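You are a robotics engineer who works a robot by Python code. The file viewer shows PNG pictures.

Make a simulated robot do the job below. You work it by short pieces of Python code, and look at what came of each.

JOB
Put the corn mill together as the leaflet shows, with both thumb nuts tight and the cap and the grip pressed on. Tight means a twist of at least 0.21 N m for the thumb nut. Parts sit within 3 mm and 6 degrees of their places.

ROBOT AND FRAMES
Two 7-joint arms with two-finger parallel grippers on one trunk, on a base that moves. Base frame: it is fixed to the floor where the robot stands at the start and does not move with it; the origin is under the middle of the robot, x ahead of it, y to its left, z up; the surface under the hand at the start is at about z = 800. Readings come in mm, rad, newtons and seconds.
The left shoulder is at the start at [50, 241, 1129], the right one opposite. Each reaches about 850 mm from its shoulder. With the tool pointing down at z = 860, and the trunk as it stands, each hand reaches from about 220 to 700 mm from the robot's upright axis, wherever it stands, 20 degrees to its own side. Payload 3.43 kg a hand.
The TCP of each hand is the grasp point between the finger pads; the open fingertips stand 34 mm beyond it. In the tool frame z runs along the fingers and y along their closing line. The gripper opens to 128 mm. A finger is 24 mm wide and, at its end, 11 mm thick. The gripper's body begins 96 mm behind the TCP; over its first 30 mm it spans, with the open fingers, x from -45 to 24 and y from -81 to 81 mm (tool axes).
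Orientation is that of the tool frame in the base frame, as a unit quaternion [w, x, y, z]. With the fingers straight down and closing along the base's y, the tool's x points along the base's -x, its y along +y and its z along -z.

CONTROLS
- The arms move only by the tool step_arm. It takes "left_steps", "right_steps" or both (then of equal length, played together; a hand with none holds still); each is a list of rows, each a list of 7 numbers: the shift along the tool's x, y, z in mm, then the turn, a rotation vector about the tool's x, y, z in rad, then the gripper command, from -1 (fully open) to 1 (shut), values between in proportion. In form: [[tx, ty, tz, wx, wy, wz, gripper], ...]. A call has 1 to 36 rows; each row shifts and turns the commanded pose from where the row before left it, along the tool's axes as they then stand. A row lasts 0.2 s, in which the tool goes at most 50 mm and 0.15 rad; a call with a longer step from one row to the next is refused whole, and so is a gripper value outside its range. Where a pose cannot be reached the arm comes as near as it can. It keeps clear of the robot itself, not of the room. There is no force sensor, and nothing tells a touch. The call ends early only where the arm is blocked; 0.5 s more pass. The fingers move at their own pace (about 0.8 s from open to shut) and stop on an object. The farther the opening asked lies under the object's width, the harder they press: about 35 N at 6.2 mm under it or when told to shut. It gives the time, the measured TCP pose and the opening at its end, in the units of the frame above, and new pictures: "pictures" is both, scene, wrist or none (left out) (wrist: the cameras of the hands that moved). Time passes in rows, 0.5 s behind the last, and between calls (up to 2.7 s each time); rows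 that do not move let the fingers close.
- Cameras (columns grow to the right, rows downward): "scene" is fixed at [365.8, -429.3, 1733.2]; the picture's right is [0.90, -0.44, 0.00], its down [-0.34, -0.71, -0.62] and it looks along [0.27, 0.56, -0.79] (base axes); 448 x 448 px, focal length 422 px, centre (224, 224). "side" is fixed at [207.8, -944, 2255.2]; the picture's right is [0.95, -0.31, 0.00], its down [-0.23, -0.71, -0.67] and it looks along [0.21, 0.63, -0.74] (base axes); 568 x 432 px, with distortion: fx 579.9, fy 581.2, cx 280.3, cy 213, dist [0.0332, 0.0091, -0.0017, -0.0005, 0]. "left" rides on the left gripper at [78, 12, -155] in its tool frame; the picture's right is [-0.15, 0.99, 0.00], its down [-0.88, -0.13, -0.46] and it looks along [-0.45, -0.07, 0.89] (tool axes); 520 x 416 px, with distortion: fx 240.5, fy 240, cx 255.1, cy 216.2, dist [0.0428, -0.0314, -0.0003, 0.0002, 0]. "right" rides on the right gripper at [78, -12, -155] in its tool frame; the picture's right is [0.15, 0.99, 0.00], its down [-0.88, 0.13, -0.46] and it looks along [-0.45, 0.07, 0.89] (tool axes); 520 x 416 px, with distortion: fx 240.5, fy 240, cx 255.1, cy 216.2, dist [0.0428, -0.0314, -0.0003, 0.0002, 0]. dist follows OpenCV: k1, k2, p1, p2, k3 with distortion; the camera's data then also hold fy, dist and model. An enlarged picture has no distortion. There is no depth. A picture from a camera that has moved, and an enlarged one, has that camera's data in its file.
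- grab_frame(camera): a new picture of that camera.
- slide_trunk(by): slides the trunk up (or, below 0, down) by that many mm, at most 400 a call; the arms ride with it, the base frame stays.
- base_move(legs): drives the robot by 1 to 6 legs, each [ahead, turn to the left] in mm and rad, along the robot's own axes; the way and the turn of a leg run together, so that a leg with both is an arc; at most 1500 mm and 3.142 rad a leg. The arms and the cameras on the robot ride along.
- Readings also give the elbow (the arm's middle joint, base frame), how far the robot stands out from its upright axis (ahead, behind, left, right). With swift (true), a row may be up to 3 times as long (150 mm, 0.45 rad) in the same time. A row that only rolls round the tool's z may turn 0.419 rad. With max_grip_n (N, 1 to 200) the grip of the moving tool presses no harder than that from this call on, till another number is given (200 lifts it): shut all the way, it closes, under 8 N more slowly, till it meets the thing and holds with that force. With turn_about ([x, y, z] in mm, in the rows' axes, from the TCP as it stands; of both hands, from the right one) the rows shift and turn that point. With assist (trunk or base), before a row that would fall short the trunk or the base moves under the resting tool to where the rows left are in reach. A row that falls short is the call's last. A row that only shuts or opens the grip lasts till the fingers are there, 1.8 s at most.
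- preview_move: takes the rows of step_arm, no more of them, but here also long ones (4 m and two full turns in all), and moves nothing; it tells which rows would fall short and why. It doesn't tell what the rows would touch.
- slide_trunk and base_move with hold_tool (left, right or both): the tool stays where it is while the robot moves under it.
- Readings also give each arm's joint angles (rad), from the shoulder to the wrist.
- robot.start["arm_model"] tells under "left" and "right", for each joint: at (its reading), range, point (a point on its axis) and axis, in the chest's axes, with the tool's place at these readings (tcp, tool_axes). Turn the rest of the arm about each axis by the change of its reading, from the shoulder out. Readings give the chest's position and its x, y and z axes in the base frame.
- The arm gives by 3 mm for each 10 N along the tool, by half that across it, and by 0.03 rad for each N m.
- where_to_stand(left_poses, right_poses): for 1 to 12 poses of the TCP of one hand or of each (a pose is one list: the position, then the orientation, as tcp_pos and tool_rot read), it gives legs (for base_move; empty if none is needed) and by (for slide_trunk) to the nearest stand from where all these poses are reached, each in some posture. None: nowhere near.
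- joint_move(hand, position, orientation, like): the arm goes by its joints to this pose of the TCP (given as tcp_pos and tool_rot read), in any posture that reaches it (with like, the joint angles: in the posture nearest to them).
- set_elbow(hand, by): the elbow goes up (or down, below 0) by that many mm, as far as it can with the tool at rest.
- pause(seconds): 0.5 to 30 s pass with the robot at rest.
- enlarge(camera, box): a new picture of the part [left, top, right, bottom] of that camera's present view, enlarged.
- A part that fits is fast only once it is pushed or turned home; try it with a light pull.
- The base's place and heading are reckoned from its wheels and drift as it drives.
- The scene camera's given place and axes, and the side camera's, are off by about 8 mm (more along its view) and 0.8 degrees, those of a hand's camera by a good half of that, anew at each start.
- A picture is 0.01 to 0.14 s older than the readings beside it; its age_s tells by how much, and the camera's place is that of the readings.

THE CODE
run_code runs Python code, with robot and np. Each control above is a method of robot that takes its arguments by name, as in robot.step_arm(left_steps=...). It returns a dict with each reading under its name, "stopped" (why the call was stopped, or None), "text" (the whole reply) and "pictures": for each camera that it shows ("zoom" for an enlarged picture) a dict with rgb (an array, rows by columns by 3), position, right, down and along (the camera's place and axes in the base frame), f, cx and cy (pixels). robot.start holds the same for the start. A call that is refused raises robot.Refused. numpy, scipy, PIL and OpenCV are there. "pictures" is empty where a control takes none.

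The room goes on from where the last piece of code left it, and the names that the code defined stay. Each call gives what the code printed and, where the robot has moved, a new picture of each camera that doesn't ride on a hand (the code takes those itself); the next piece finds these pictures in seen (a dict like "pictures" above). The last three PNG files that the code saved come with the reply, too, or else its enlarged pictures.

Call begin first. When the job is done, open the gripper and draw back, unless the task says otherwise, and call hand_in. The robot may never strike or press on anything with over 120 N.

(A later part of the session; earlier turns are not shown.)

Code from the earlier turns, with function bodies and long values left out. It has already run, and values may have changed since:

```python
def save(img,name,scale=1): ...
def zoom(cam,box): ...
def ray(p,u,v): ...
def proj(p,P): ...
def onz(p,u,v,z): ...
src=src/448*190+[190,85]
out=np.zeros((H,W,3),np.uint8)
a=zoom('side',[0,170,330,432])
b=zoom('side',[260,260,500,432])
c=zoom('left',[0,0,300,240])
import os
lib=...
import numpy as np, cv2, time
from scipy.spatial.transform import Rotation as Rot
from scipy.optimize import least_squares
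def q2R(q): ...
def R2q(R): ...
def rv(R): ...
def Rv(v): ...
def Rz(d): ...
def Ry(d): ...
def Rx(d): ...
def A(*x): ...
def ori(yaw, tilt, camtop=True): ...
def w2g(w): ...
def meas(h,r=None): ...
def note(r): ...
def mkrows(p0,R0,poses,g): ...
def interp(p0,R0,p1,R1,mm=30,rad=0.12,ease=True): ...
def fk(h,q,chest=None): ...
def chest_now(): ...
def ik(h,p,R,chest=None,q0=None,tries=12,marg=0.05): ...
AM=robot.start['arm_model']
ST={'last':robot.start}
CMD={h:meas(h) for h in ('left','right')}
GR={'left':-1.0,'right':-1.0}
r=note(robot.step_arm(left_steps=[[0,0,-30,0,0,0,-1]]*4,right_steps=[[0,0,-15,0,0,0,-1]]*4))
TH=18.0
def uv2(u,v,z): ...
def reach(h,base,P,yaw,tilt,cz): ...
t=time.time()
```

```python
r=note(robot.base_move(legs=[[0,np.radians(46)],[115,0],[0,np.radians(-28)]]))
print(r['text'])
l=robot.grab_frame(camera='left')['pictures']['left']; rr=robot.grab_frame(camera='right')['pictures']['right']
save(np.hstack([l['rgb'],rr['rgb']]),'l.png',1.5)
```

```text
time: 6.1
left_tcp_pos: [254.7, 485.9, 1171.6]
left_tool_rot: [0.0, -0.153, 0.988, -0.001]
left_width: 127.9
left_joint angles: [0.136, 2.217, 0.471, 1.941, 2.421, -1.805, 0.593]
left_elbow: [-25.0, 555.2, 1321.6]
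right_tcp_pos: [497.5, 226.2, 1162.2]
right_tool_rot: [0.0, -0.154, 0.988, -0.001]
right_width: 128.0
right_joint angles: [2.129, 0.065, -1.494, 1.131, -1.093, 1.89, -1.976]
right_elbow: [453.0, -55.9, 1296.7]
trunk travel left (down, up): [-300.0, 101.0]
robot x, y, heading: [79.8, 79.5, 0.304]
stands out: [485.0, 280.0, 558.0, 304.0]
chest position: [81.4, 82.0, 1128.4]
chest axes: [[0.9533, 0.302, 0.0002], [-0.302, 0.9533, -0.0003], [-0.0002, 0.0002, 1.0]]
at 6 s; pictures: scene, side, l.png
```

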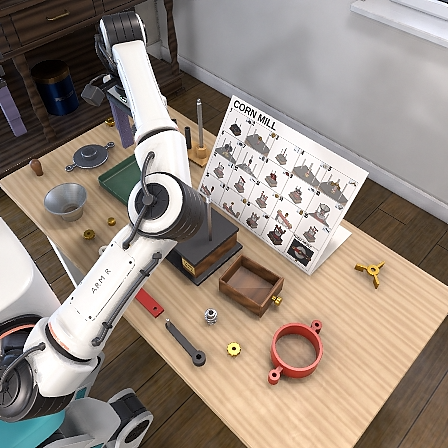

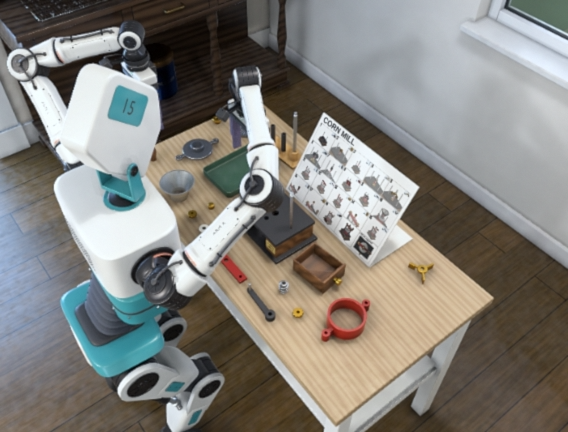

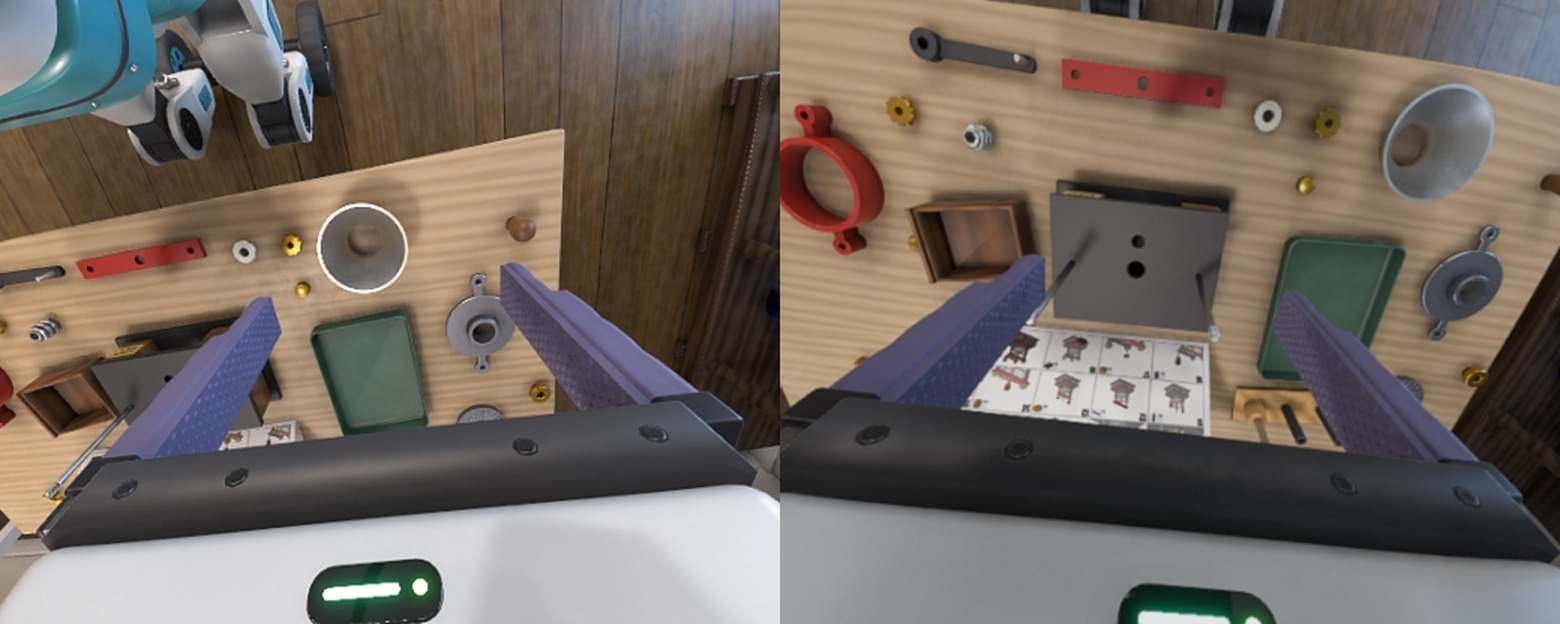

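```python
lib=r'''
# working frame W = WR @ base + Wt
def toW(p,R=None):
    pw=FR['R']@np.array(p,float)+FR['t']
    return pw if R is None else (pw,FR['R']@R)
def toB(p,R=None):
    pb=FR['R'].T@(np.array(p,float)-FR['t'])
    return pb if R is None else (pb,FR['R'].T@R)
def meas(h,r=None):
    r=r or ST['last']; return toW(r[h+'_tcp_pos'],q2R(r[h+'_tool_rot']))
def chest_now(r=None):
    r=r or ST['last']; return toW(r['chest position'],np.array(r['chest axes'],float).T)
def camW(p):
    p=dict(p); p['position']=toW(p['position'])
    for k in ('right','down','along'): p[k]=FR['R']@np.array(p[k])
    return p
def yt(R):
    z=R[:,2]; y=R[:,1]
    return np.degrees(np.arctan2(y[0],-y[1])), np.degrees(np.arccos(np.clip(-z[2],-1,1))), np.degrees(np.arcsin(y[2]))
def show(h):
    p,R=meas(h); r=ST['last']
    print(h,'p',p.round(1),'yaw/tilt/roll',np.round(yt(R),1),'w',r[h+'_width'],'q',np.round(r[h+'_joint angles'],2),'elb',toW(r[h+'_elbow']).round(0),'chestz',r['chest position'][2],'stop',r['stopped'])
def jmove(h,p,R,like=None):
    pb,Rb=toB(p,R); kw={} if like is None else {'like':[float(x) for x in like]}
    r=note(robot.joint_move(hand=h,position=[float(x) for x in pb],orientation=R2q(Rb),**kw))
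    CMD[h]=(np.array(p,float),R); return r
'''
open('lib1.py','w').write(lib); exec(lib)
FR={'R':Rz(-TH),'t':np.zeros(3)}
show('left');show('right'); print(chest_now())
for h,P,yaw,tilt in [('left',(603,13,1050),-15,45),('left',(750,594,830),30,45),('right',(603,13,1050),15,45),('right',(890,-374,830),-15,45)]:
    o=ik(h,A(*P),ori(yaw,tilt),tries=6)
    print(h,P)
    for e,q,m,el in o: print('  ',round(e,1),q,round(m,2),el.round(0))
```

```text
left p [ 392.4  383.4 1171.6] yaw/tilt/roll [179.6   0.1  -0.1] w 127.9 q [ 0.14  2.22  0.47  1.94  2.42 -1.8   0.59] elb [ 148.  536. 1322.] chestz 1128.4 stop None
right p [ 543.1   61.4 1162.2] yaw/tilt/roll [179.7   0.1  -0.1] w 128.0 q [ 2.13  0.06 -1.49  1.13 -1.09  1.89 -1.98] elb [ 414. -193. 1297.] chestz 1128.4 stop None
(array([ 102.76,   52.83, 1128.4 ]), array([[ 1.  ,  0.01, -0.  ],
       [-0.01,  1.  ,  0.  ],
       [ 0.  , -0.  ,  1.  ]]))
left (603, 13, 1050)
   0.0 [ 1.82  0.28 -1.53  1.92 -2.08  1.46  1.43] 0.54 [ 449.  357. 1205.]
   0.0 [ 1.79  0.27 -1.49  1.92 -2.1   1.49  1.41] 0.51 [ 451.  356. 1195.]
   0.0 [ 1.72  0.27 -1.43  1.92  1.   -1.55 -1.76] 0.46 [ 455.  354. 1177.]
   0.0 [ 1.5   0.21 -1.21  1.92  0.83 -1.73 -1.9 ] 0.27 [ 462.  338. 1113.]
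   31.7 [ 0.7  -0.35 -0.66  2.    2.81  1.96  0.32] 0.05 [351. 174. 919.]
   80.3 [ 0.63 -0.35 -0.4   2.1  -0.12 -1.91  2.95] 0.05 [339. 178. 906.]
left (750, 594, 830)
   0.0 [ 0.95  1.01 -1.02  1.25  0.66 -0.92 -2.2 ] 0.8 [ 309.  545. 1032.]
   0.0 [ 0.65  0.79 -0.38  1.25  0.42 -1.07 -2.5 ] 0.5 [307. 506. 961.]
   0.0 [ 0.86  0.97 -0.87  1.25 -2.53  0.96  0.88] 0.33 [ 307.  540. 1016.]
   0.0 [ 0.76  0.08  0.68  1.25 -0.28 -1.13  2.95] 0.05 [379. 329. 917.]
   51.6 [-1.1   2.34  0.1   1.3   2.81  0.09  2.95] 0.05 [ 358.  514. 1208.]
   68.4 [ 1.71  0.95 -2.52  1.    2.58 -0.15  2.95] 0.05 [ 347.  537. 1139.]
right (603, 13, 1050)
   0.0 [ 1.74  0.52 -1.44  2.08 -2.09  1.47  1.31] 0.43 [ 424. -328. 1179.]
   0.0 [ 1.68  0.51 -1.37  2.08 -2.12  1.52  1.28] 0.43 [ 428. -326. 1162.]
   0.0 [ 1.66  0.51 -1.35  2.08  1.01 -1.54 -1.87] 0.43 [ 429. -325. 1158.]
   0.0 [ 1.66  0.51 -1.35  2.08  1.01 -1.54 -1.87] 0.43 [ 429. -325. 1158.]
   30.1 [ 0.62 -0.35 -0.46  2.14  2.81  1.96  0.06] 0.05 [333. -75. 904.]
   45.6 [ 0.61 -0.35 -0.3   2.18 -0.17 -1.96  2.95] 0.05 [333. -78. 902.]
right (890, -374, 830)
   0.0 [ 1.32  0.37 -1.37  0.29 -1.95  0.61  0.29] 0.25 [ 438. -284. 1058.]
   0.0 [ 1.32  0.37 -1.41  0.29 -1.91  0.6   0.3 ] 0.25 [ 438. -284. 1059.]
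   0.1 [ 1.3   0.36 -1.26  0.29  1.09 -0.62 -2.86] 0.14 [ 438. -284. 1056.]
   0.1 [ 1.29  0.1   1.18  0.29 -0.96 -0.64  2.95] 0.05 [ 448. -239. 1051.]
   0.1 [ 1.23  0.32 -0.65  0.29  0.59 -0.69 -2.95] 0.05 [ 437. -276. 1044.]
   20.1 [ 1.37  0.29 -2.52  0.08  2.74 -0.52  2.95] 0.05 [ 442. -270. 1054.]
at 6 s; pictures: none, as the robot has not moved
```

```python
lib=r'''
def play(h,poses,g=None,**kw):
    if g is None: g=GR[h]
    r=None; gs=np.array(g if np.ndim(g) else [g]*len(poses),float)
    for i in range(0,len(poses),36):
        ps=poses[i:i+36]; rows=mkrows(*CMD[h],ps,gs[i:i+36])
        r=note(robot.step_arm(**{h+'_steps':rows},**kw)); CMD[h]=ps[-1]; GR[h]=rows[-1][6]
        if r['stopped']:
            print('STOPPED',r['stopped']); CMD[h]=meas(h); raise RuntimeError('stopped: '+str(r['stopped']))
    return r
def path(h,wps,mm=30,rad=0.12):
    p0,R0=CMD[h]; poses=[]
    for w in wps:
        p1=np.array(w[0],float); R1=w[1] if len(w)>1 and w[1] is not None else R0
        poses+=interp(p0,R0,p1,R1,mm,rad); p0,R0=p1,R1
    return poses
def preview(h,wps):
    poses=path(h,wps,100,0.4)
    return robot.preview_move(**{h+'_steps':mkrows(*CMD[h],poses,GR[h])})
def move(h,p=None,R=None,mm=30,rad=0.12,g=None,**kw):
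    p=CMD[h][0] if p is None else p
    return play(h,path(h,[(p,R)],mm,rad),g,**kw)
def rel(h,dx=0,dy=0,dz=0,mm=30,**kw): return move(h,CMD[h][0]+A(dx,dy,dz),None,mm,**kw)
def grip(h,w=None,force=None,n=1):
    kw={} if force is None else {'max_grip_n':force}
    return play(h,[CMD[h]]*n,1.0 if w is None else w2g(w),**kw)
def err(h):
    p,R=meas(h); return p-CMD[h][0], np.degrees(rv(R@CMD[h][1].T))
def grab(c): return camW(robot.grab_frame(camera=c)['pictures'][c])
def zoom(cam,box): return camW(robot.enlarge(camera=cam,box=[int(round(b)) for b in box])['pictures']['zoom'])
'''
open('lib2.py','w').write(lib); exec(lib)
CMD={h:meas(h) for h in ('left','right')}
move('right',A(470,-200,1170)); show('right'); print(err('right'))
jmove('right',A(500,-200,1150),ori(0,30),like=[1.7,0.5,-1.4,1.9,-2.1,1.4,1.3]); show('right'); print(err('right'))
jmove('left',A(480,330,1150),ori(0,30),like=[1.7,0.5,-1.4,1.9,-2.1,1.4,1.3]); show('left'); print(err('left'))
l=grab('left'); rr=grab('right')
save(np.hstack([l['rgb'],rr['rgb']]),'l.png',1.5)
```

```text
right p [ 469.  -201.4 1169.2] yaw/tilt/roll [179.7   0.1  -0. ] w 128.0 q [ 2.46  0.87 -1.8   1.74 -0.92  1.92 -2.22] elb [ 288. -413. 1295.] chestz 1128.4 stop None
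(array([-0.98, -1.39, -0.8 ]), array([ 0.09, -0.13,  0.  ]))
right p [ 500.3 -200.2 1149.8] yaw/tilt/roll [-0.1 29.9  0. ] w 128.0 q [ 2.34  1.08 -1.57  2.16 -1.35  1.69  1.09] elb [ 267. -454. 1245.] chestz 1130.3 stop None
(array([ 0.32, -0.21, -0.2 ]), array([-0.01,  0.07, -0.13]))
left p [ 479.6  331.6 1150.1] yaw/tilt/roll [ 0.  30.1 -0.1] w 127.9 q [ 2.34  1.2  -1.5   2.21 -1.32  1.76  1.04] elb [ 246.  572. 1220.] chestz 1128.2 stop None
(array([-0.35,  1.61,  0.1 ]), array([ 0.05, -0.05,  0.  ]))
at 19 s; pictures: scene, side, l.png
```

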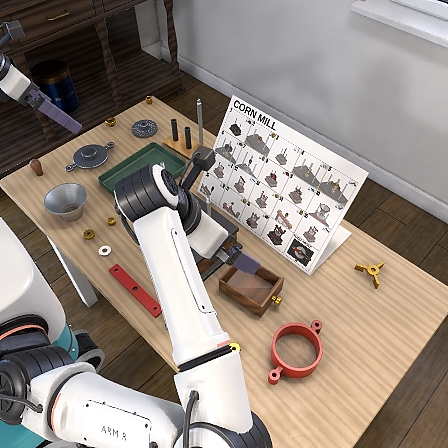

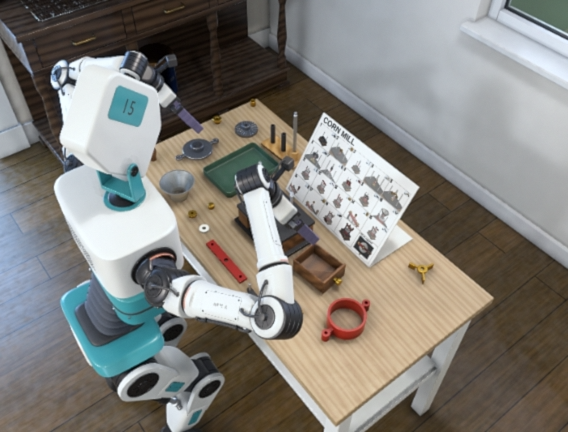

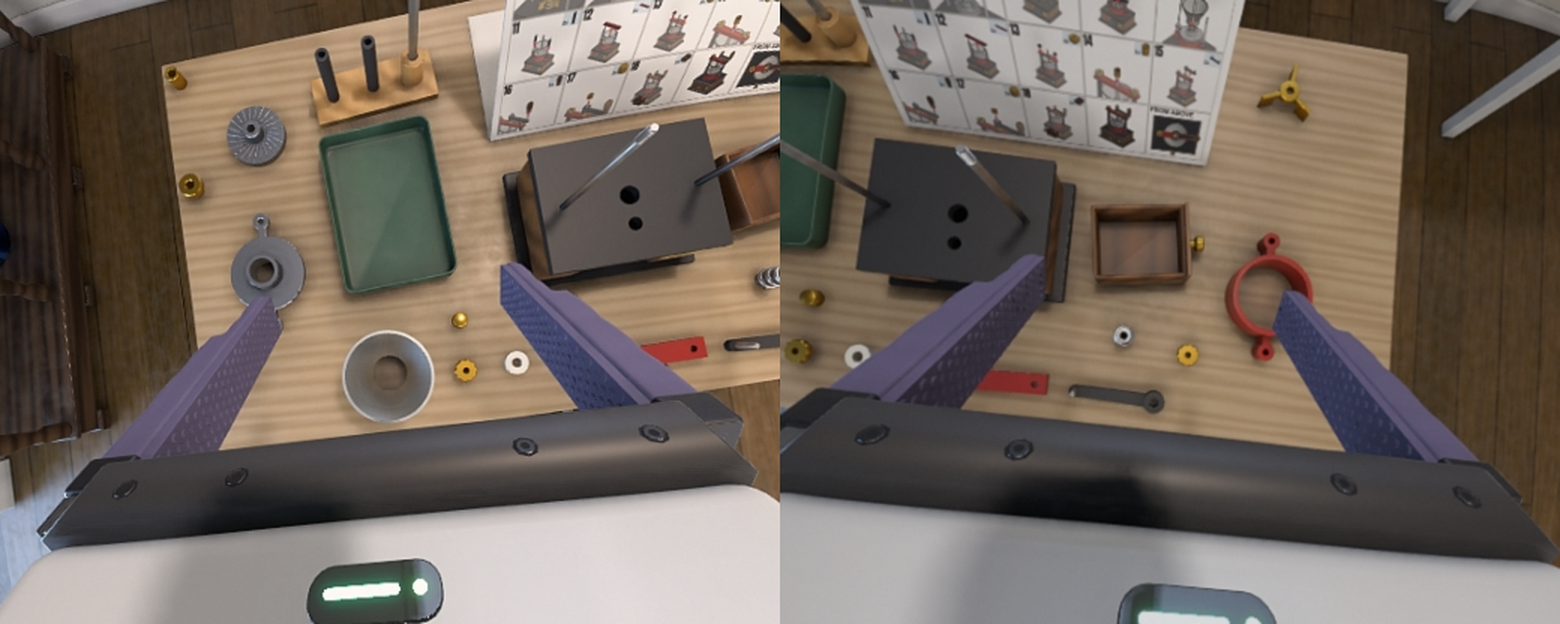

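```python
def tri(obs):
    M=np.zeros((3,3)); b=np.zeros(3); rs=[ray(p,u,v) for p,u,v in obs]
    for o,d in rs:
        N=np.eye(3)-np.outer(d,d); M+=N; b+=N@o
    X=np.linalg.solve(M,b)
    return X, np.array([np.linalg.norm(np.cross(X-o,d)) for o,d in rs])
scW=grab('scene'); sd=zoom('side',[280,105,440,265])
sidec=[(185,20),(444,222),(318,432),(82,233)]
for i in range(4): print(tri([(scW,*src[i]),(sd,*sidec[i])]))
print('BL',tri([(l,494/1.5,140/1.5),(rr,128/1.5,127/1.5)]))
print('hole',tri([(l,629.5/1.5,194.5/1.5),(rr,177.5/1.5,213/1.5)]))
print('postL base',tri([(l,562/1.5,205/1.5),(rr,108/1.5,205/1.5)]))
print('postR base',tri([(l,698/1.5,183/1.5),(rr,245/1.5,220/1.5)]))
print('postR top',tri([(scW,209.3,197.5),(rr,181/1.5,150/1.5)]))
for i in range(3):
    r=note(robot.pause(seconds=0.5)); print(r['left_tcp_pos'],r['left_tool_rot'],r['left_joint angles'],r['chest position'])
for i in range(3):
    r=play('left',[CMD['left']]); c=robot.grab_frame(camera='left')['pictures']['left']; print(r['left_tcp_pos'],r['left_tool_rot'],r['left_joint angles'],r['chest position'],c['position'])
```

```text
(array([ 920.74,  182.92, 1046.59]), array([5.84, 5.84]))
(array([ 891.49, -268.17, 1089.76]), array([1.69, 1.69]))
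(array([ 736.35, -282.6 ,  865.46]), array([3.73, 3.73]))
(array([ 587.43,  -53.58, 1083.19]), array([1.83, 1.83]))
BL (array([739.91, 161.77, 805.65]), array([2., 2.]))
hole (array([609.44,  40.44, 880.74]), array([2.24, 2.24]))
postL base (array([607.63, 117.94, 881.94]), array([1.03, 1.03]))
postR base (array([612.22, -37.23, 880.61]), array([3.32, 3.32]))
postR top (array([ 637.21,  -23.22, 1004.73]), array([7.38, 7.38]))
[353.6, 463.2, 1150.0] [-0.041, 0.954, 0.15, 0.256] [2.342, 1.199, -1.504, 2.211, -1.321, 1.756, 1.042] [80.6, 81.8, 1128.2]
[353.6, 463.2, 1149.9] [-0.041, 0.954, 0.15, 0.256] [2.342, 1.199, -1.504, 2.211, -1.319, 1.756, 1.042] [80.6, 81.8, 1128.2]
[353.6, 463.2, 1149.9] [-0.041, 0.954, 0.15, 0.256] [2.342, 1.199, -1.504, 2.211, -1.319, 1.756, 1.042] [80.6, 81.8, 1128.2]
[353.6, 463.2, 1149.9] [-0.041, 0.954, 0.15, 0.256] [2.342, 1.199, -1.504, 2.211, -1.319, 1.756, 1.042] [80.6, 81.8, 1128.2] [ 348.8  447.  1322.5]
[353.6, 463.2, 1149.9] [-0.041, 0.954, 0.15, 0.256] [2.342, 1.199, -1.504, 2.211, -1.319, 1.756, 1.042] [80.6, 81.8, 1128.2] [ 348.8  447.  1322.6]
[353.6, 463.2, 1149.9] [-0.041, 0.954, 0.15, 0.256] [2.342, 1.199, -1.504, 2.211, -1.319, 1.756, 1.042] [80.6, 81.8, 1128.2] [ 348.8  447.  1322.6]
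at 22 s; pictures: scene, side, 045_zoom.png
```

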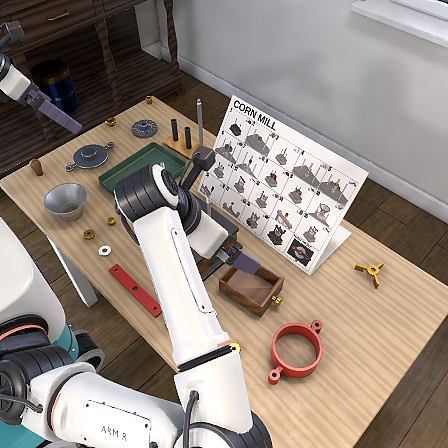

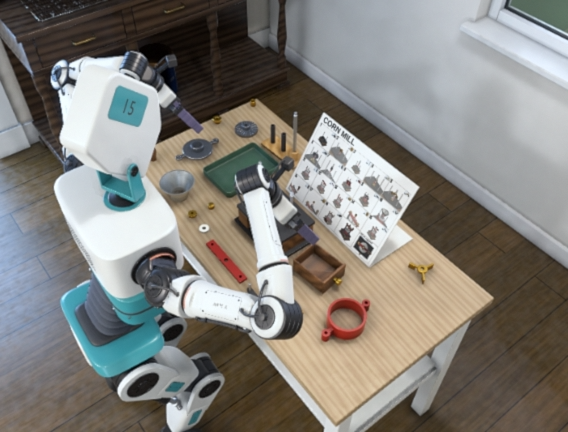

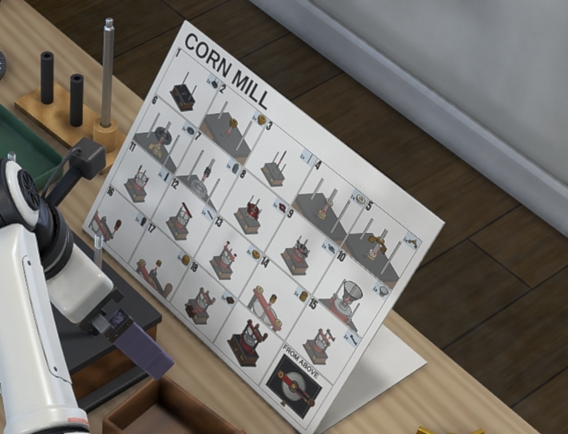

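```python
CAL=[]
def capt(h,boxes=([0,0,260,208],[260,0,520,208],[130,60,390,268])):
    r=ST['last']; d={'h':h,'r':{k:v for k,v in r.items() if k not in('pictures','text')},'cmd':CMD[h],'meas':meas(h),'full':grab(h),'z':[zoom(h,b) for b in boxes]}
    return d
move('right',A(430,-400,1120),ori(0,30))
views=[((520,250,1130),-20,45,0),((620,200,1120),-35,55,0),((660,100,1120),-20,45,25),((600,60,1120),-10,55,-25),((560,0,1150),-10,40,0),((680,20,1130),-25,30,0),((700,180,1130),-55,45,0),((600,150,1200),-30,50,40),((520,100,1110),-10,62,0),((640,120,1110),-30,60,-35)]
for P,y,t,ro in views:
    try:
        move('left',A(*P),ori(y,t)@Rz(ro),mm=40,rad=0.14)
    except RuntimeError as e:
        print(e); continue
    note(robot.pause(seconds=0.5))
    show('left'); print('   ',*err('left'))
    CAL.append(capt('left'))
save(np.vstack([np.hstack([c['full']['rgb'] for c in CAL[i:i+3]]) for i in (0,3,6)]),'a.png')
```

```text
left p [ 521.   248.3 1130.4] yaw/tilt/roll [-20.1  44.8  -0. ] w 127.9 q [ 2.21  1.2  -1.52  2.35 -1.54  1.34  0.9 ] elb [ 259.  574. 1206.] chestz 1126.7 stop None
    [ 1.04 -1.66  0.4 ] [ 0.06  0.17 -0.11]
left p [ 618.9  200.4 1120.4] yaw/tilt/roll [-35.1  54.9  -0.1] w 127.9 q [ 1.99  1.1  -1.59  2.12 -1.7   0.91  0.58] elb [ 304.  561. 1191.] chestz 1127.5 stop None
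    [-1.1   0.35  0.4 ] [ 0.09  0.02 -0.09]
left p [ 658.7  100.7 1119.5] yaw/tilt/roll [-38.6  45.  -17.1] w 127.9 q [ 2.08  0.56 -1.68  1.82 -1.77  1.16  0.6 ] elb [ 397.  440. 1262.] chestz 1130.7 stop None
    [-1.35  0.69 -0.5 ] [-0.25  0.07 -0.4 ]
left p [ 600.    59.6 1120.4] yaw/tilt/roll [ 5.1 54.8 20. ] w 127.9 q [ 2.06  0.4  -1.6   2.06 -2.06  1.46  2.  ] elb [ 414.  389. 1266.] chestz 1130.8 stop None
    [-0.01 -0.39  0.4 ] [0.24 0.19 0.1 ]
left p [ 558.4   -0.6 1150.2] yaw/tilt/roll [-10.1  39.8   0.1] w 127.9 q [ 2.17  0.18 -1.5   1.75 -1.65  1.53  1.44] elb [ 407.  327. 1306.] chestz 1128.1 stop None
    [-1.55 -0.6   0.2 ] [-0.03  0.16 -0.09]
left p [ 678.3   19.2 1130. ] yaw/tilt/roll [-24.8  30.    0.1] w 127.9 q [ 1.98  0.18 -1.5   1.26 -1.56  1.42  0.71] elb [ 438.  328. 1252.] chestz 1128.1 stop None
    [-1.66 -0.78  0.  ] [-0.06  0.06  0.21]
left p [ 700.6  179.6 1130.5] yaw/tilt/roll [-55.   44.7  -0.1] w 127.9 q [ 1.74  0.74 -1.27  1.46 -1.34  1.22 -0.2 ] elb [ 392.  488. 1175.] chestz 1128.1 stop None
    [ 0.59 -0.4   0.5 ] [ 0.29  0.08 -0.02]
left p [ 601.4  149.1 1200.2] yaw/tilt/roll [-58.3  50.  -29.3] w 127.9 q [ 2.    0.8  -1.3   1.98 -1.64  1.32  0.06] elb [ 365.  501. 1230.] chestz 1130.5 stop None
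    [ 1.43 -0.85  0.2 ] [-0.1   0.12 -0.01]
left p [ 519.3   99.4 1108.9] yaw/tilt/roll [-10.3  62.3  -0.2] w 127.9 q [ 1.94  0.48 -1.46  2.47 -2.21  1.75  1.75] elb [ 419.  418. 1234.] chestz 1130.6 stop None
    [-0.67 -0.62 -1.1 ] [ 0.1  -0.31 -0.27]
left p [ 639.7  120.  1109.5] yaw/tilt/roll [-10.8  60.2  29.7] w 127.9 q [ 1.66  0.81 -1.33  2.13 -2.16  1.1   1.56] elb [ 381.  505. 1156.] chestz 1130.2 stop None
    [-0.31 -0.   -0.5 ] [ 0.02 -0.2   0.  ]
at 46 s; pictures: scene, side, a.png
```

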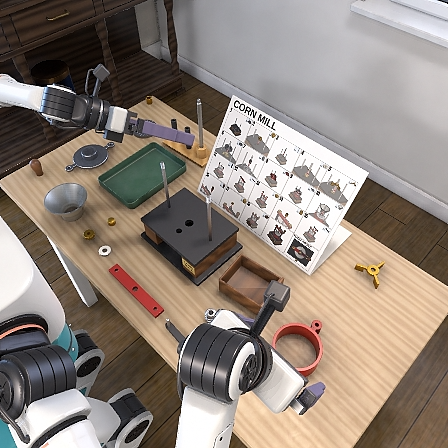

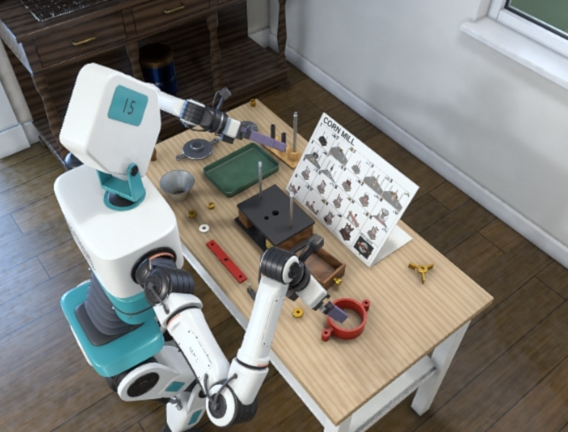

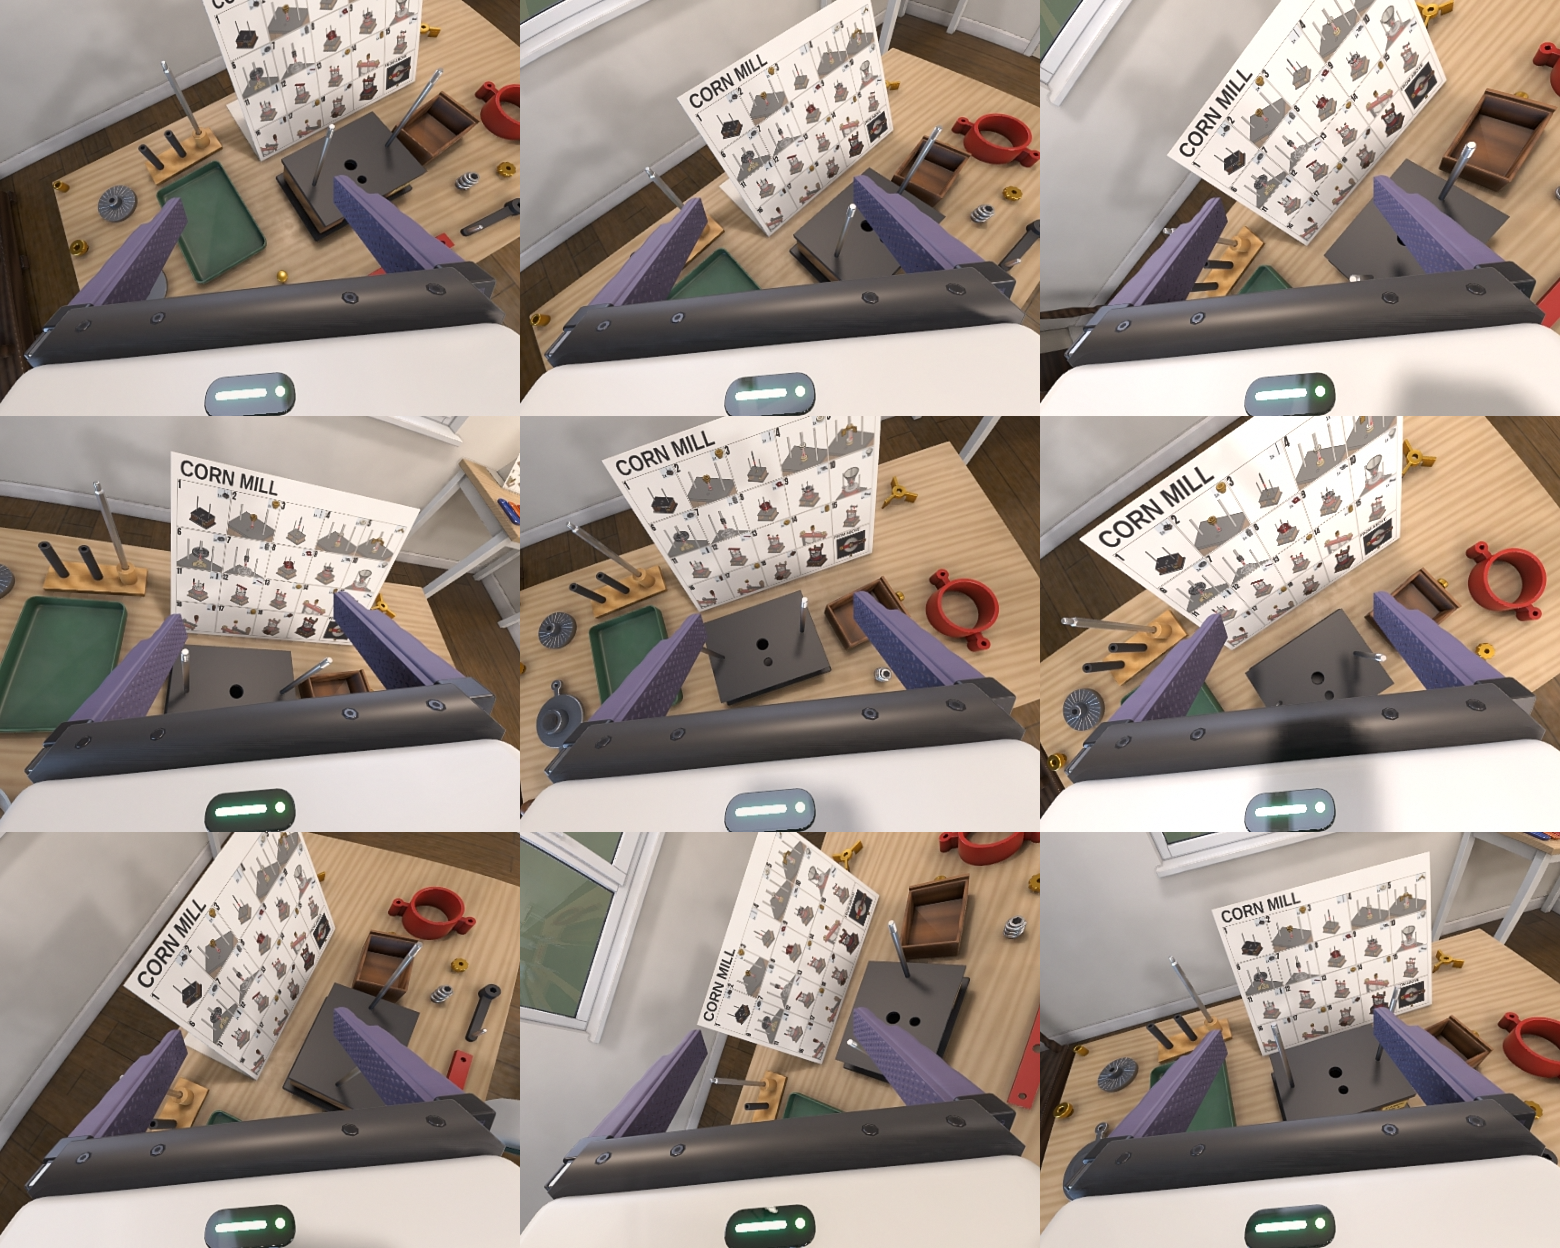

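```python
def doviews(h,views):
  for P,y,t,ro in views:
    try:
        move(h,A(*P),ori(y,t)@Rz(ro),mm=40,rad=0.14)
    except RuntimeError as e:
        print(e); continue
    note(robot.pause(seconds=0.5))
    print(h,P,*err(h),np.round(ST['last'][h+'_joint angles'],1))
    CAL.append(capt(h))
doviews('left',[((700,60,1100),-5,45,0),((620,40,1100),0,45,0),((640,260,1120),0,45,0),((600,330,1120),15,50,0)])
move('left',A(450,420,1130),ori(0,35))
doviews('right',[((520,-250,1130),20,45,0),((620,-220,1120),35,55,0),((660,-130,1120),15,45,-25),((600,-60,1120),10,55,25),((560,20,1150),5,40,0),((680,0,1130),15,30,0),((700,-200,1130),50,45,0),((600,-150,1200),20,50,-40),((520,-50,1110),5,62,0),((640,-120,1110),25,60,35),((700,-60,1100),0,45,0),((620,40,1100),0,45,0),((640,-260,1120),-5,45,0)])
move('right',A(430,-400,1120),ori(0,30))
import pickle; pickle.dump(CAL,open('cal.pkl','wb'))
save(CAL[10]['z'][2]['rgb'],'a.png',1.5)
```

```text
left (700, 60, 1100) [ 0.77 -0.22  0.1 ] [-0.02  0.14  0.03] [ 1.9  0.3 -1.5  1.6 -2.   1.4  1.2]
left (620, 40, 1100) [-0.29  0.06  0.8 ] [ 0.02 -0.14 -0.05] [ 1.9  0.2 -1.5  1.8 -2.   1.6  1.5]
left (640, 260, 1120) [-0.11  0.09  0.1 ] [ 0.02 -0.14 -0.05] [ 1.9  0.9 -1.4  2.  -1.9  1.5  1.1]
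left (600, 330, 1120) [0.53 0.19 0.5 ] [0.12 0.02 0.01] [ 1.9  1.1 -1.4  2.2 -2.   1.7  1.3]
right (520, -250, 1130) [-0.74  0.64  0.  ] [-0.09  0.26 -0.27] [ 2.2  1.5 -1.5  2.3 -1.5  1.3  0.5]
right (620, -220, 1120) [-0.41  0.49 -0.7 ] [ 0.06 -0.11 -0.05] [ 2.   1.4 -1.7  2.  -1.4  0.9  0.1]
right (660, -130, 1120) [-0.48 -0.6   0.8 ] [-0.29  0.07 -0.16] [ 2.2  0.9 -1.8  1.9 -1.7  1.1  0.4]
right (600, -60, 1120) [ 1.79 -0.73  0.3 ] [ 0.07  0.05 -0.12] [ 2.2  0.8 -1.7  2.2 -2.   1.3  1.9]
right (560, 20, 1150) [ 1.34 -1.67  0.1 ] [ 0.01 -0.13  0.22] [ 2.3  0.4 -1.6  1.9 -1.6  1.5  1.5]
right (680, 0, 1130) [ 0.93 -1.6  -1.6 ] [0.09 0.12 0.34] [ 2.1  0.4 -1.6  1.4 -1.5  1.4  0.8]
right (700, -200, 1130) [ 0.63 -0.84 -0.1 ] [ 0.02  0.19 -0.18] [ 1.8  1.  -1.4  1.4 -1.2  1.2 -0.4]
right (600, -150, 1200) [ 0.67 -1.85  0.2 ] [ 0.11 -0.17 -0.26] [ 2.1  1.  -1.4  2.  -1.6  1.3  0. ]
right (520, -50, 1110) [ 7.35 -7.79  8.2 ] [-3.13  0.59  2.99] [ 2.1  0.7 -1.5  2.5 -2.1  1.6  1.6]
right (640, -120, 1110) [12.72 -2.08 10.  ] [-3.22  0.33  3.19] [ 1.8  1.1 -1.5  2.1 -1.9  1.   1.3]
right (700, -60, 1100) [8.03 1.34 7.3 ] [-3.07  0.61  3.16] [ 2.   0.5 -1.6  1.7 -1.9  1.4  1.1]
right (620, 40, 1100) [ 3.24 -2.98  2.8 ] [-3.09  0.5   3.15] [ 2.   0.3 -1.6  1.8 -1.9  1.5  1.4]
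right (640, -260, 1120) [20.1  -1.17 18.1 ] [-3.14  0.49  3.11] [ 2.   1.1 -1.6  1.9 -1.8  1.4  0.8]
at 88 s; pictures: scene, side, a.png
```

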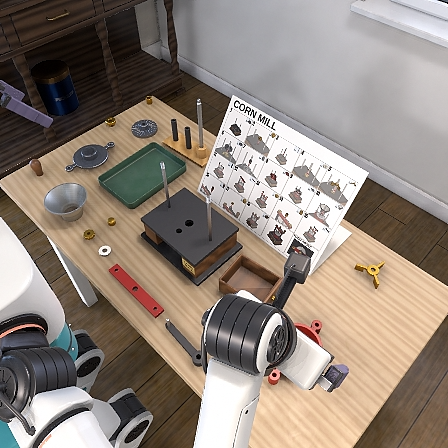

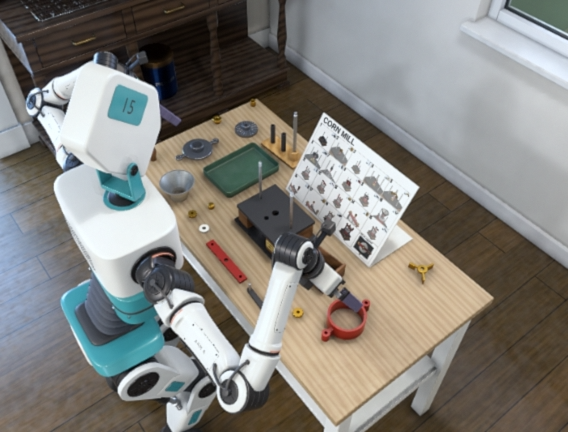

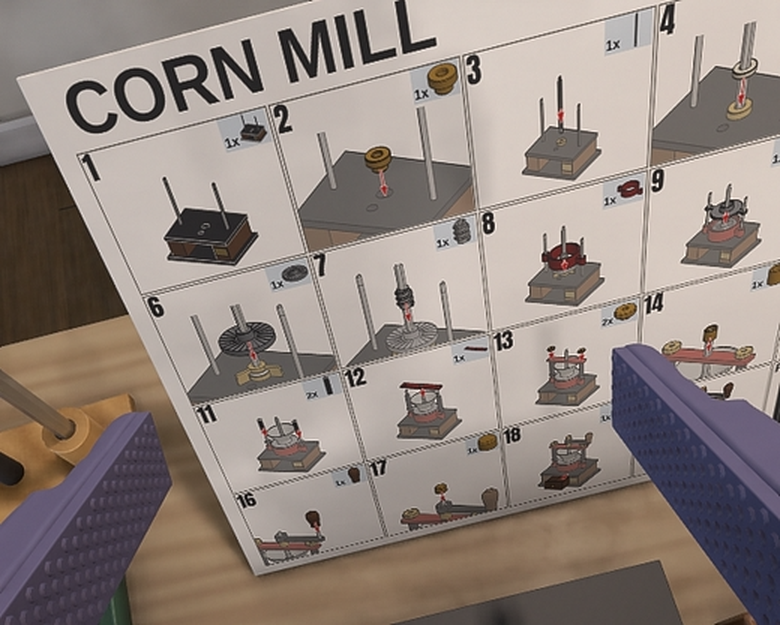

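```python
F=[c['full'] for c in CAL]
TL=tri([(F[3],171,36),(F[8],173,77),(F[1],158,97),(F[6],124,155)]); TR=tri([(F[3],419,92),(F[8],389,21),(F[4],362,-5)][:2])
BL=tri([(F[8],224,223),(F[1],250,236),(F[0],261,161),(F[2],267,246)]); BR=tri([(F[8],392,171),(F[1],374,131),(F[0],415,87),(F[4],352,137)])
print(TL,TR,BL,BR,sep='\n')
ex=BR[0]-BL[0]; LW=np.linalg.norm(ex); ex/=LW; ey=BL[0]-TL[0]; ey-=ex*(ex@ey); LH=np.linalg.norm(ey); ey/=LH
LF={'o':TL[0],'R':np.stack([ex,ey,np.cross(ex,ey)],1)}; print(LW,LH,LF)
def Kof(p): return np.array([[p['f'],0,p['cx']],[0,p.get('fy',p['f']),p['cy']],[0,0,1]])
def Rof(p):
    M=np.stack([p['right'],p['down'],p['along']],1); U,_,Vt=np.linalg.svd(M); return U@Vt
def withpose(p,C,R):
    p=dict(p); p['position']=np.array(C); p['right'],p['down'],p['along']=R[:,0],R[:,1],R[:,2]; return p
SC=2.0; TW,THh=int(LW*SC),int(LH*SC)
def Hleaf(p):
    R=Rof(p); M=np.stack([LF['R'][:,0]/SC,LF['R'][:,1]/SC,LF['o']-p['position']],1); return Kof(p)@R.T@M
def warpleaf(p):
    g=cv2.cvtColor(p['rgb'],cv2.COLOR_RGB2GRAY).astype(np.float32); Hh=Hleaf(p)
    w=cv2.warpPerspective(g,Hh,(TW,THh),flags=cv2.INTER_CUBIC|cv2.WARP_INVERSE_MAP)
    m=cv2.warpPerspective(np.ones(g.shape,np.uint8),Hh,(TW,THh),flags=cv2.INTER_NEAREST|cv2.WARP_INVERSE_MAP)
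    return w,m
print([{k:v for k,v in z.items() if k in('f','fy','cx','cy')} for z in CAL[0]['z']],[z['rgb'].shape for z in CAL[0]['z']])
ws=[warpleaf(CAL[i]['z'][2])[0] for i in (3,8,10,16)]
save(np.clip(np.vstack([np.hstack(ws[:2]),np.hstack(ws[2:])]),0,255),'a.png',0.8)
```

```text
(array([ 897.37,  164.92, 1057.57]), array([0.34, 2.09, 1.14, 3.37]))
(array([ 924.52, -264.16, 1048.1 ]), array([1.02, 1.02]))
(array([742.53, 162.82, 804.49]), array([3.76, 0.2 , 1.87, 2.87]))
(array([ 753.65, -255.52,  793.31]), array([ 8.26,  1.43, 10.76,  2.4 ]))
418.62764678930074 296.6648913767327 {'o': array([ 897.37,  164.92, 1057.57]), 'R': array([[ 0.03, -0.52,  0.85],
       [-1.  ,  0.01,  0.04],
       [-0.03, -0.85, -0.52]])}
[{'f': 454.3, 'cx': 510.2, 'cy': 432.4}, {'f': 446.0, 'cx': -8.8, 'cy': 432.2}, {'f': 486.1, 'cx': 250.4, 'cy': 312.3}] [(417, 520, 3), (417, 520, 3), (417, 520, 3)]
at 88 s; pictures: a.png
```

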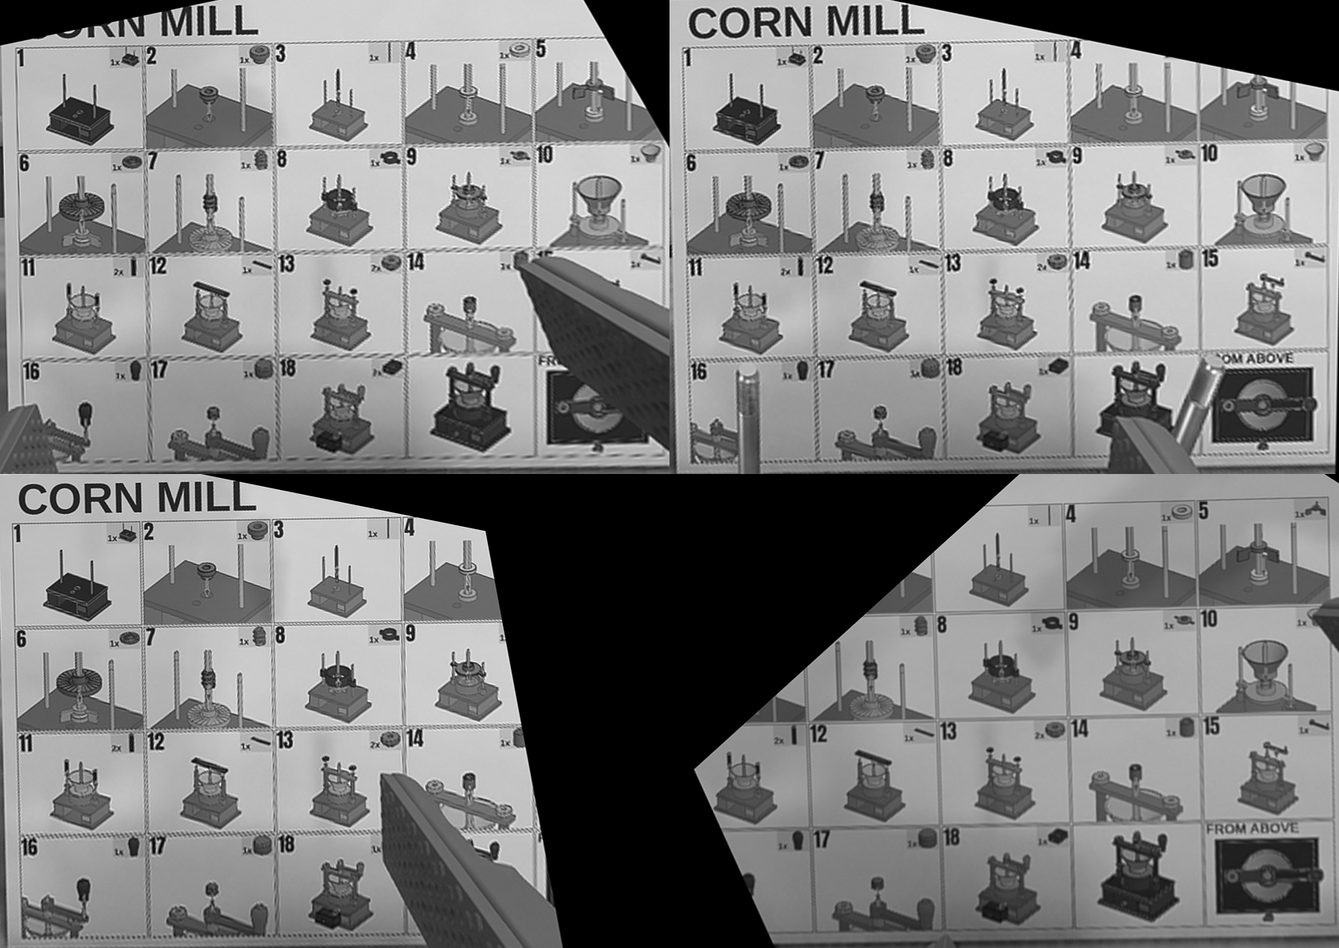

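```python
for c in CAL:
    for p in c['z']+[c['full']]:
        if 'half' not in p: p['cx']-=0.5; p['cy']-=0.5; p['half']=1
def camW(p):
    p=dict(p); p['position']=toW(p['position']); p['cx']-=0.5; p['cy']-=0.5; p['half']=1
    for k in ('right','down','along'): p[k]=FR['R']@np.array(p[k])
    return p
def prep(g): return cv2.GaussianBlur(g,(0,0),1.3)-cv2.GaussianBlur(g,(0,0),9)
def setT(T):
    global TP,PTS
    TP=prep(T.astype(np.float32))
    gx=cv2.Sobel(TP,cv2.CV_32F,1,0); gy=cv2.Sobel(TP,cv2.CV_32F,0,1); b=lambda x:cv2.GaussianBlur(x,(0,0),8)
    a,bb,c=b(gx*gx),b(gx*gy),b(gy*gy); e=(a+c)/2-np.sqrt(((a-c)/2)**2+bb*bb)
    e[:22]=0;e[-22:]=0;e[:,:22]=0;e[:,-22:]=0; P=[]
    for i in range(110):
        y,x=np.unravel_index(e.argmax(),e.shape); P.append((x,y)); cv2.circle(e,(int(x),int(y)),34,0,-1)
    PTS=np.array(P)
def match(p,srch=24,hw=20,thr=0.75):
    w,m=warpleaf(p); w=prep(w); Hh=Hleaf(p); o=[]
    pad=srch+hw+2; w=cv2.copyMakeBorder(w,pad,pad,pad,pad,cv2.BORDER_CONSTANT); m=cv2.copyMakeBorder(m,pad,pad,pad,pad,cv2.BORDER_REPLICATE)
    for k,(x,y) in enumerate(PTS):
        X,Y=x+pad,y+pad
        if not m[Y-hw-4:Y+hw+5,X-hw-4:X+hw+5].all(): continue
        s=cv2.matchTemplate(w[Y-hw-srch:Y+hw+srch+1,X-hw-srch:X+hw+srch+1],TP[y-hw:y+hw+1,x-hw:x+hw+1],cv2.TM_CCOEFF_NORMED)
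        j,i=np.unravel_index(s.argmax(),s.shape)
        if s[j,i]<thr or i in(0,2*srch) or j in(0,2*srch): continue
        n=s[j-1:j+2,i-1:i+2].astype(float); g=A(n[1,2]-n[1,0],n[2,1]-n[0,1])/2; xy=(n[2,2]+n[0,0]-n[0,2]-n[2,0])/4
        Hs=np.array([[n[1,2]+n[1,0]-2*n[1,1],xy],[xy,n[2,1]+n[0,1]-2*n[1,1]]]); d=-np.linalg.solve(Hs,g)
        if np.abs(d).max()>1: continue
        q=Hh@A(x+i-srch+d[0],y+j-srch+d[1],1); q=q[:2]/q[2]
        o.append((k,(q[0]-p['cx'])/p['f'],(q[1]-p['cy'])/p['f']))
    return o
def L3(xy): return LF['o']+np.atleast_2d(xy)@LF['R'][:,:2].T
def pnp(ob,C,R,XY=None):
    ob=np.array(ob); X=L3((PTS/SC if XY is None else XY)[ob[:,0].astype(int)])
    def f(x):
        Q=(X-C-x[:3])@(R@Rv(x[3:]/300)); return ((Q[:,:2]/Q[:,2:]-ob[:,1:])*480).ravel()
    o=least_squares(f,np.zeros(6),loss='soft_l1',f_scale=1.0); o=least_squares(f,o.x,loss='cauchy',f_scale=0.3)
    return C+o.x[:3],R@Rv(o.x[3:]/300),np.linalg.norm(o.fun.reshape(-1,2),axis=1)
T0=cv2.resize(cv2.cvtColor(out,cv2.COLOR_RGB2GRAY),(TW,THh),interpolation=cv2.INTER_AREA); setT(T0)
t=time.time()
for c in CAL:
    c['C'],c['R']=c['full']['position'],Rof(c['full'])
    for srch in (30,8):
        ob=sum([match(withpose(z,c['C'],c['R']),srch,thr=0.65) for z in c['z']],[]); c['ob']=ob
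        c['C'],c['R'],e=pnp(ob,c['C'],c['R'])
    print(c['h'],len(ob),np.median(e).round(2),(c['C']-c['full']['position']).round(1))
print(time.time()-t)
```

```text
left 118 0.14 [13.6  3.6  4.8]
left 189 0.21 [10.9  1.5  3.1]
left 166 0.41 [ 5.7  1.7 -0.4]
left 169 0.28 [ 6.1  5.1 -0.4]
left 171 0.38 [ 3.   4.3 -1.8]
left 166 0.38 [ 5.2 -0.1 -2.6]
left 179 0.31 [10.6 -2.5  0.1]
left 185 0.3 [ 9.6  0.8 -0.1]
left 195 0.23 [ 8.9 10.2  3.2]
left 175 0.23 [9.8 3.  0.4]
left 153 0.46 [ 5.   1.3 -2.5]
left 168 0.38 [ 4.4  3.7 -1. ]
left 117 0.31 [ 9.4 -1.8  2.4]
left 44 0.21 [10.9 -3.   4.9]
right 131 0.42 [ -0.8  -8.7 -19.3]
right 180 0.52 [  3.3  -5.6 -19.5]
right 149 0.4 [  1.7  -7.4 -14. ]
right 195 0.72 [  4.6   4.5 -13.3]
right 168 0.38 [  5.5   0.7 -10.1]
right 154 0.4 [  3.4  -4.9 -13.3]
right 155 0.45 [  2.6  -9.1 -20.7]
right 170 0.42 [  0.3  -9.8 -16. ]
right 179 0.58 [  3.9   5.6 -11.2]
right 163 0.76 [  7.6  -4.  -16.4]
right 141 0.55 [  4.8  -3.4 -14.3]
right 165 0.38 [  6.1  -0.3 -11.1]
right 111 0.61 [  3.3  -9.3 -19.2]
26.107342004776
at 88 s; pictures: none, as the robot has not moved
```

```python
from scipy.sparse import lil_matrix
def BA():
    n=len(CAL); m=len(PTS); obs=np.vstack([np.c_[np.full(len(c['ob']),i),c['ob']] for i,c in enumerate(CAL)])
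    vi=obs[:,0].astype(int); pi=obs[:,1].astype(int); C0=np.array([c['C'] for c in CAL]); R0=np.array([c['R'] for c in CAL])
    def un(x):
        a=x[:6*n].reshape(n,6); return C0+a[:,:3],R0@Rot.from_rotvec(a[:,3:]/300).as_matrix(),PTS/SC+x[6*n:].reshape(m,2)
    def f(x):
        C,R,XY=un(x); Q=np.einsum('ni,nij->nj',L3(XY)[pi]-C[vi],R[vi])
        return np.r_[((Q[:,:2]/Q[:,2:]-obs[:,2:])*480).ravel(),0.01*x[6*n:]]
    S=lil_matrix((2*len(obs)+2*m,6*n+2*m),dtype=int)
    for k in range(len(obs)):
        S[2*k:2*k+2,6*vi[k]:6*vi[k]+6]=1; S[2*k:2*k+2,6*n+2*pi[k]:6*n+2*pi[k]+2]=1
    for k in range(2*m): S[2*len(obs)+k,6*n+k]=1
    from scipy.optimize._numdiff import approx_derivative, group_columns
    S=S.tocsr(); grp=group_columns(S); x=np.zeros(6*n+2*m)
    for it in range(12):
        r=f(x); J=approx_derivative(f,x,method='2-point',abs_step=1e-4,sparsity=(S,grp))
        e=np.linalg.norm(r[:2*len(obs)].reshape(-1,2),axis=1); w=np.r_[np.repeat(1/(1+(e/(1.0 if it<4 else 0.3))**2),2),np.ones(2*m)]
        Jw=J.multiply(w[:,None]).tocsr(); x-=np.linalg.solve((J.T@Jw).toarray()+1e-7*np.eye(len(x)),Jw.T@r)
    C,R,XY=un(x)
    for i,c in enumerate(CAL): c['C'],c['R']=C[i],R[i]
    print('BA median',np.median(e),'90%',np.percentile(e,90),'pt shift rms',np.std(XY-PTS/SC,0)); return XY
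def newT():
    st=[]
    for c in CAL:
        for z in c['z']:
            w,m=warpleaf(withpose(z,c['C'],c['R']))
            if m.sum()<50000: continue
            w=w/np.percentile(w[m>0],75)*200; w[cv2.erode(m,np.ones((5,5),np.uint8))==0]=np.nan; st.append(w)
    return np.nan_to_num(np.nanmedian(np.array(st),0),nan=200)
def rematch():
    for c in CAL:
        c['ob']=sum([match(withpose(z,c['C'],c['R']),6,thr=0.85) for z in c['z']],[])
for it in range(2):
    XY=BA(); T1=newT(); setT(T1); rematch()
XY=BA()
save(np.clip(T1,0,255),'a.png')
def handeye(key='meas'):
    hs=['left','right']
    X0={h:(lambda c:(c['meas'][1].T@(c['full']['position']-c['meas'][0]),c['meas'][1].T@Rof(c['full'])))([c for c in CAL if c['h']==h][0]) for h in hs}
    cen=A(700,0,1000)
    def un(x): return {h:(X0[h][0]+x[7+6*i:10+6*i],X0[h][1]@Rv(x[10+6*i:13+6*i]/300)) for i,h in enumerate(hs)},Rv(x[3:6]/300),x[:3],1+x[6]/300
    def f(x):
        X,G,t,s=un(x); o=[]
        for c in CAL:
            C=cen+t+s*G@(c['C']-cen); R=G@c['R']; Rt=R@X[c['h']][1].T; pt=C-Rt@X[c['h']][0]
            p,Rm=c[key]; o.append(np.r_[p-pt,rv(Rm@Rt.T)*300])
        return np.ravel(o)
    o=least_squares(f,np.zeros(19)); cov=np.linalg.inv(o.jac.T@o.jac)*np.mean(o.fun**2)
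    return un(o.x),o.fun.reshape(-1,6),o.x,np.sqrt(np.diag(cov))
(X,G,tt,s),res,x,sd=handeye()
print(x,sd,s,sep='\n'); print(res); print(res.std(0))
```

```text
BA median 0.07299497763528859 90% 0.13321068123193988 pt shift rms [0.66 0.75]
BA median 0.07027701366619894 90% 0.12792257654528005 pt shift rms [0.01 0.01]
BA median 0.07019765061532449 90% 0.12807673807278633 pt shift rms [0.01 0.01]
[ 0.11 -1.18  6.76 -9.53 -7.75  1.65  0.66  3.97 -3.6  -3.25  2.21  1.72 -0.71 -4.12  1.63  4.12  2.   -0.4   0.7 ]
[0.25 0.21 0.34 0.16 0.18 0.17 0.2  0.28 0.25 0.41 0.19 0.18 0.21 0.28 0.25 0.42 0.2  0.19 0.21]
1.0022130681778565
[[ 0.45 -1.09  0.16 -0.26  0.01 -0.13]
 [-0.33 -0.3  -0.07  0.19 -0.04 -0.34]
 [-0.9   0.66  0.38 -0.2  -0.02 -0.56]
 [ 0.05  0.13  0.31  0.27 -0.15  0.14]
 [-0.79 -0.21  0.42 -0.2   0.39 -0.04]
 [ 0.55  0.24  0.14  0.23  0.39 -0.18]
 [-0.15  0.18  0.33  0.16  0.13 -0.48]
 [ 0.77  0.07  0.16 -0.04  0.03  0.39]
 [ 0.01 -0.66 -0.98  0.11 -0.14 -0.02]
 [ 0.1   0.56 -0.4  -0.01  0.03  0.37]
 [ 0.46 -0.78  0.53  0.4  -0.5   0.83]
 [-0.16  0.14  0.25 -0.31  0.22 -0.01]
 [-0.42  0.53 -0.46 -0.34  0.08  0.02]
 [ 0.8   0.7  -0.71  0.32 -0.14  0.22]
 [-0.61 -0.22 -0.28  0.01 -0.16  0.  ]
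 [ 0.21  0.45 -0.13  0.18  0.06  0.25]
 [-0.44  0.14  0.52 -0.52  0.51 -0.2 ]
 [ 0.34 -0.13  0.93  0.29 -0.02  0.18]
 [ 0.78 -0.71  0.54 -0.42 -0.64  0.08]
 [ 0.32 -0.32 -0.77  0.13 -0.08  0.73]
 [-0.15  1.31 -0.01 -0.29 -0.03 -0.35]
 [ 0.11 -1.25  0.23  0.64 -0.1  -0.18]
 [-0.79  0.27 -0.06 -0.21 -0.12 -0.28]
 [ 0.08 -0.43 -0.64 -0.19 -0.08  0.28]
 [-0.75  0.34 -0.24  0.17  0.43 -0.13]
 [ 0.18  0.17 -0.14 -0.03 -0.2  -0.13]
 [ 0.26  0.18 -0.01  0.37  0.02 -0.22]]
[0.49 0.56 0.45 0.28 0.25 0.32]
at 88 s; pictures: a.png
```

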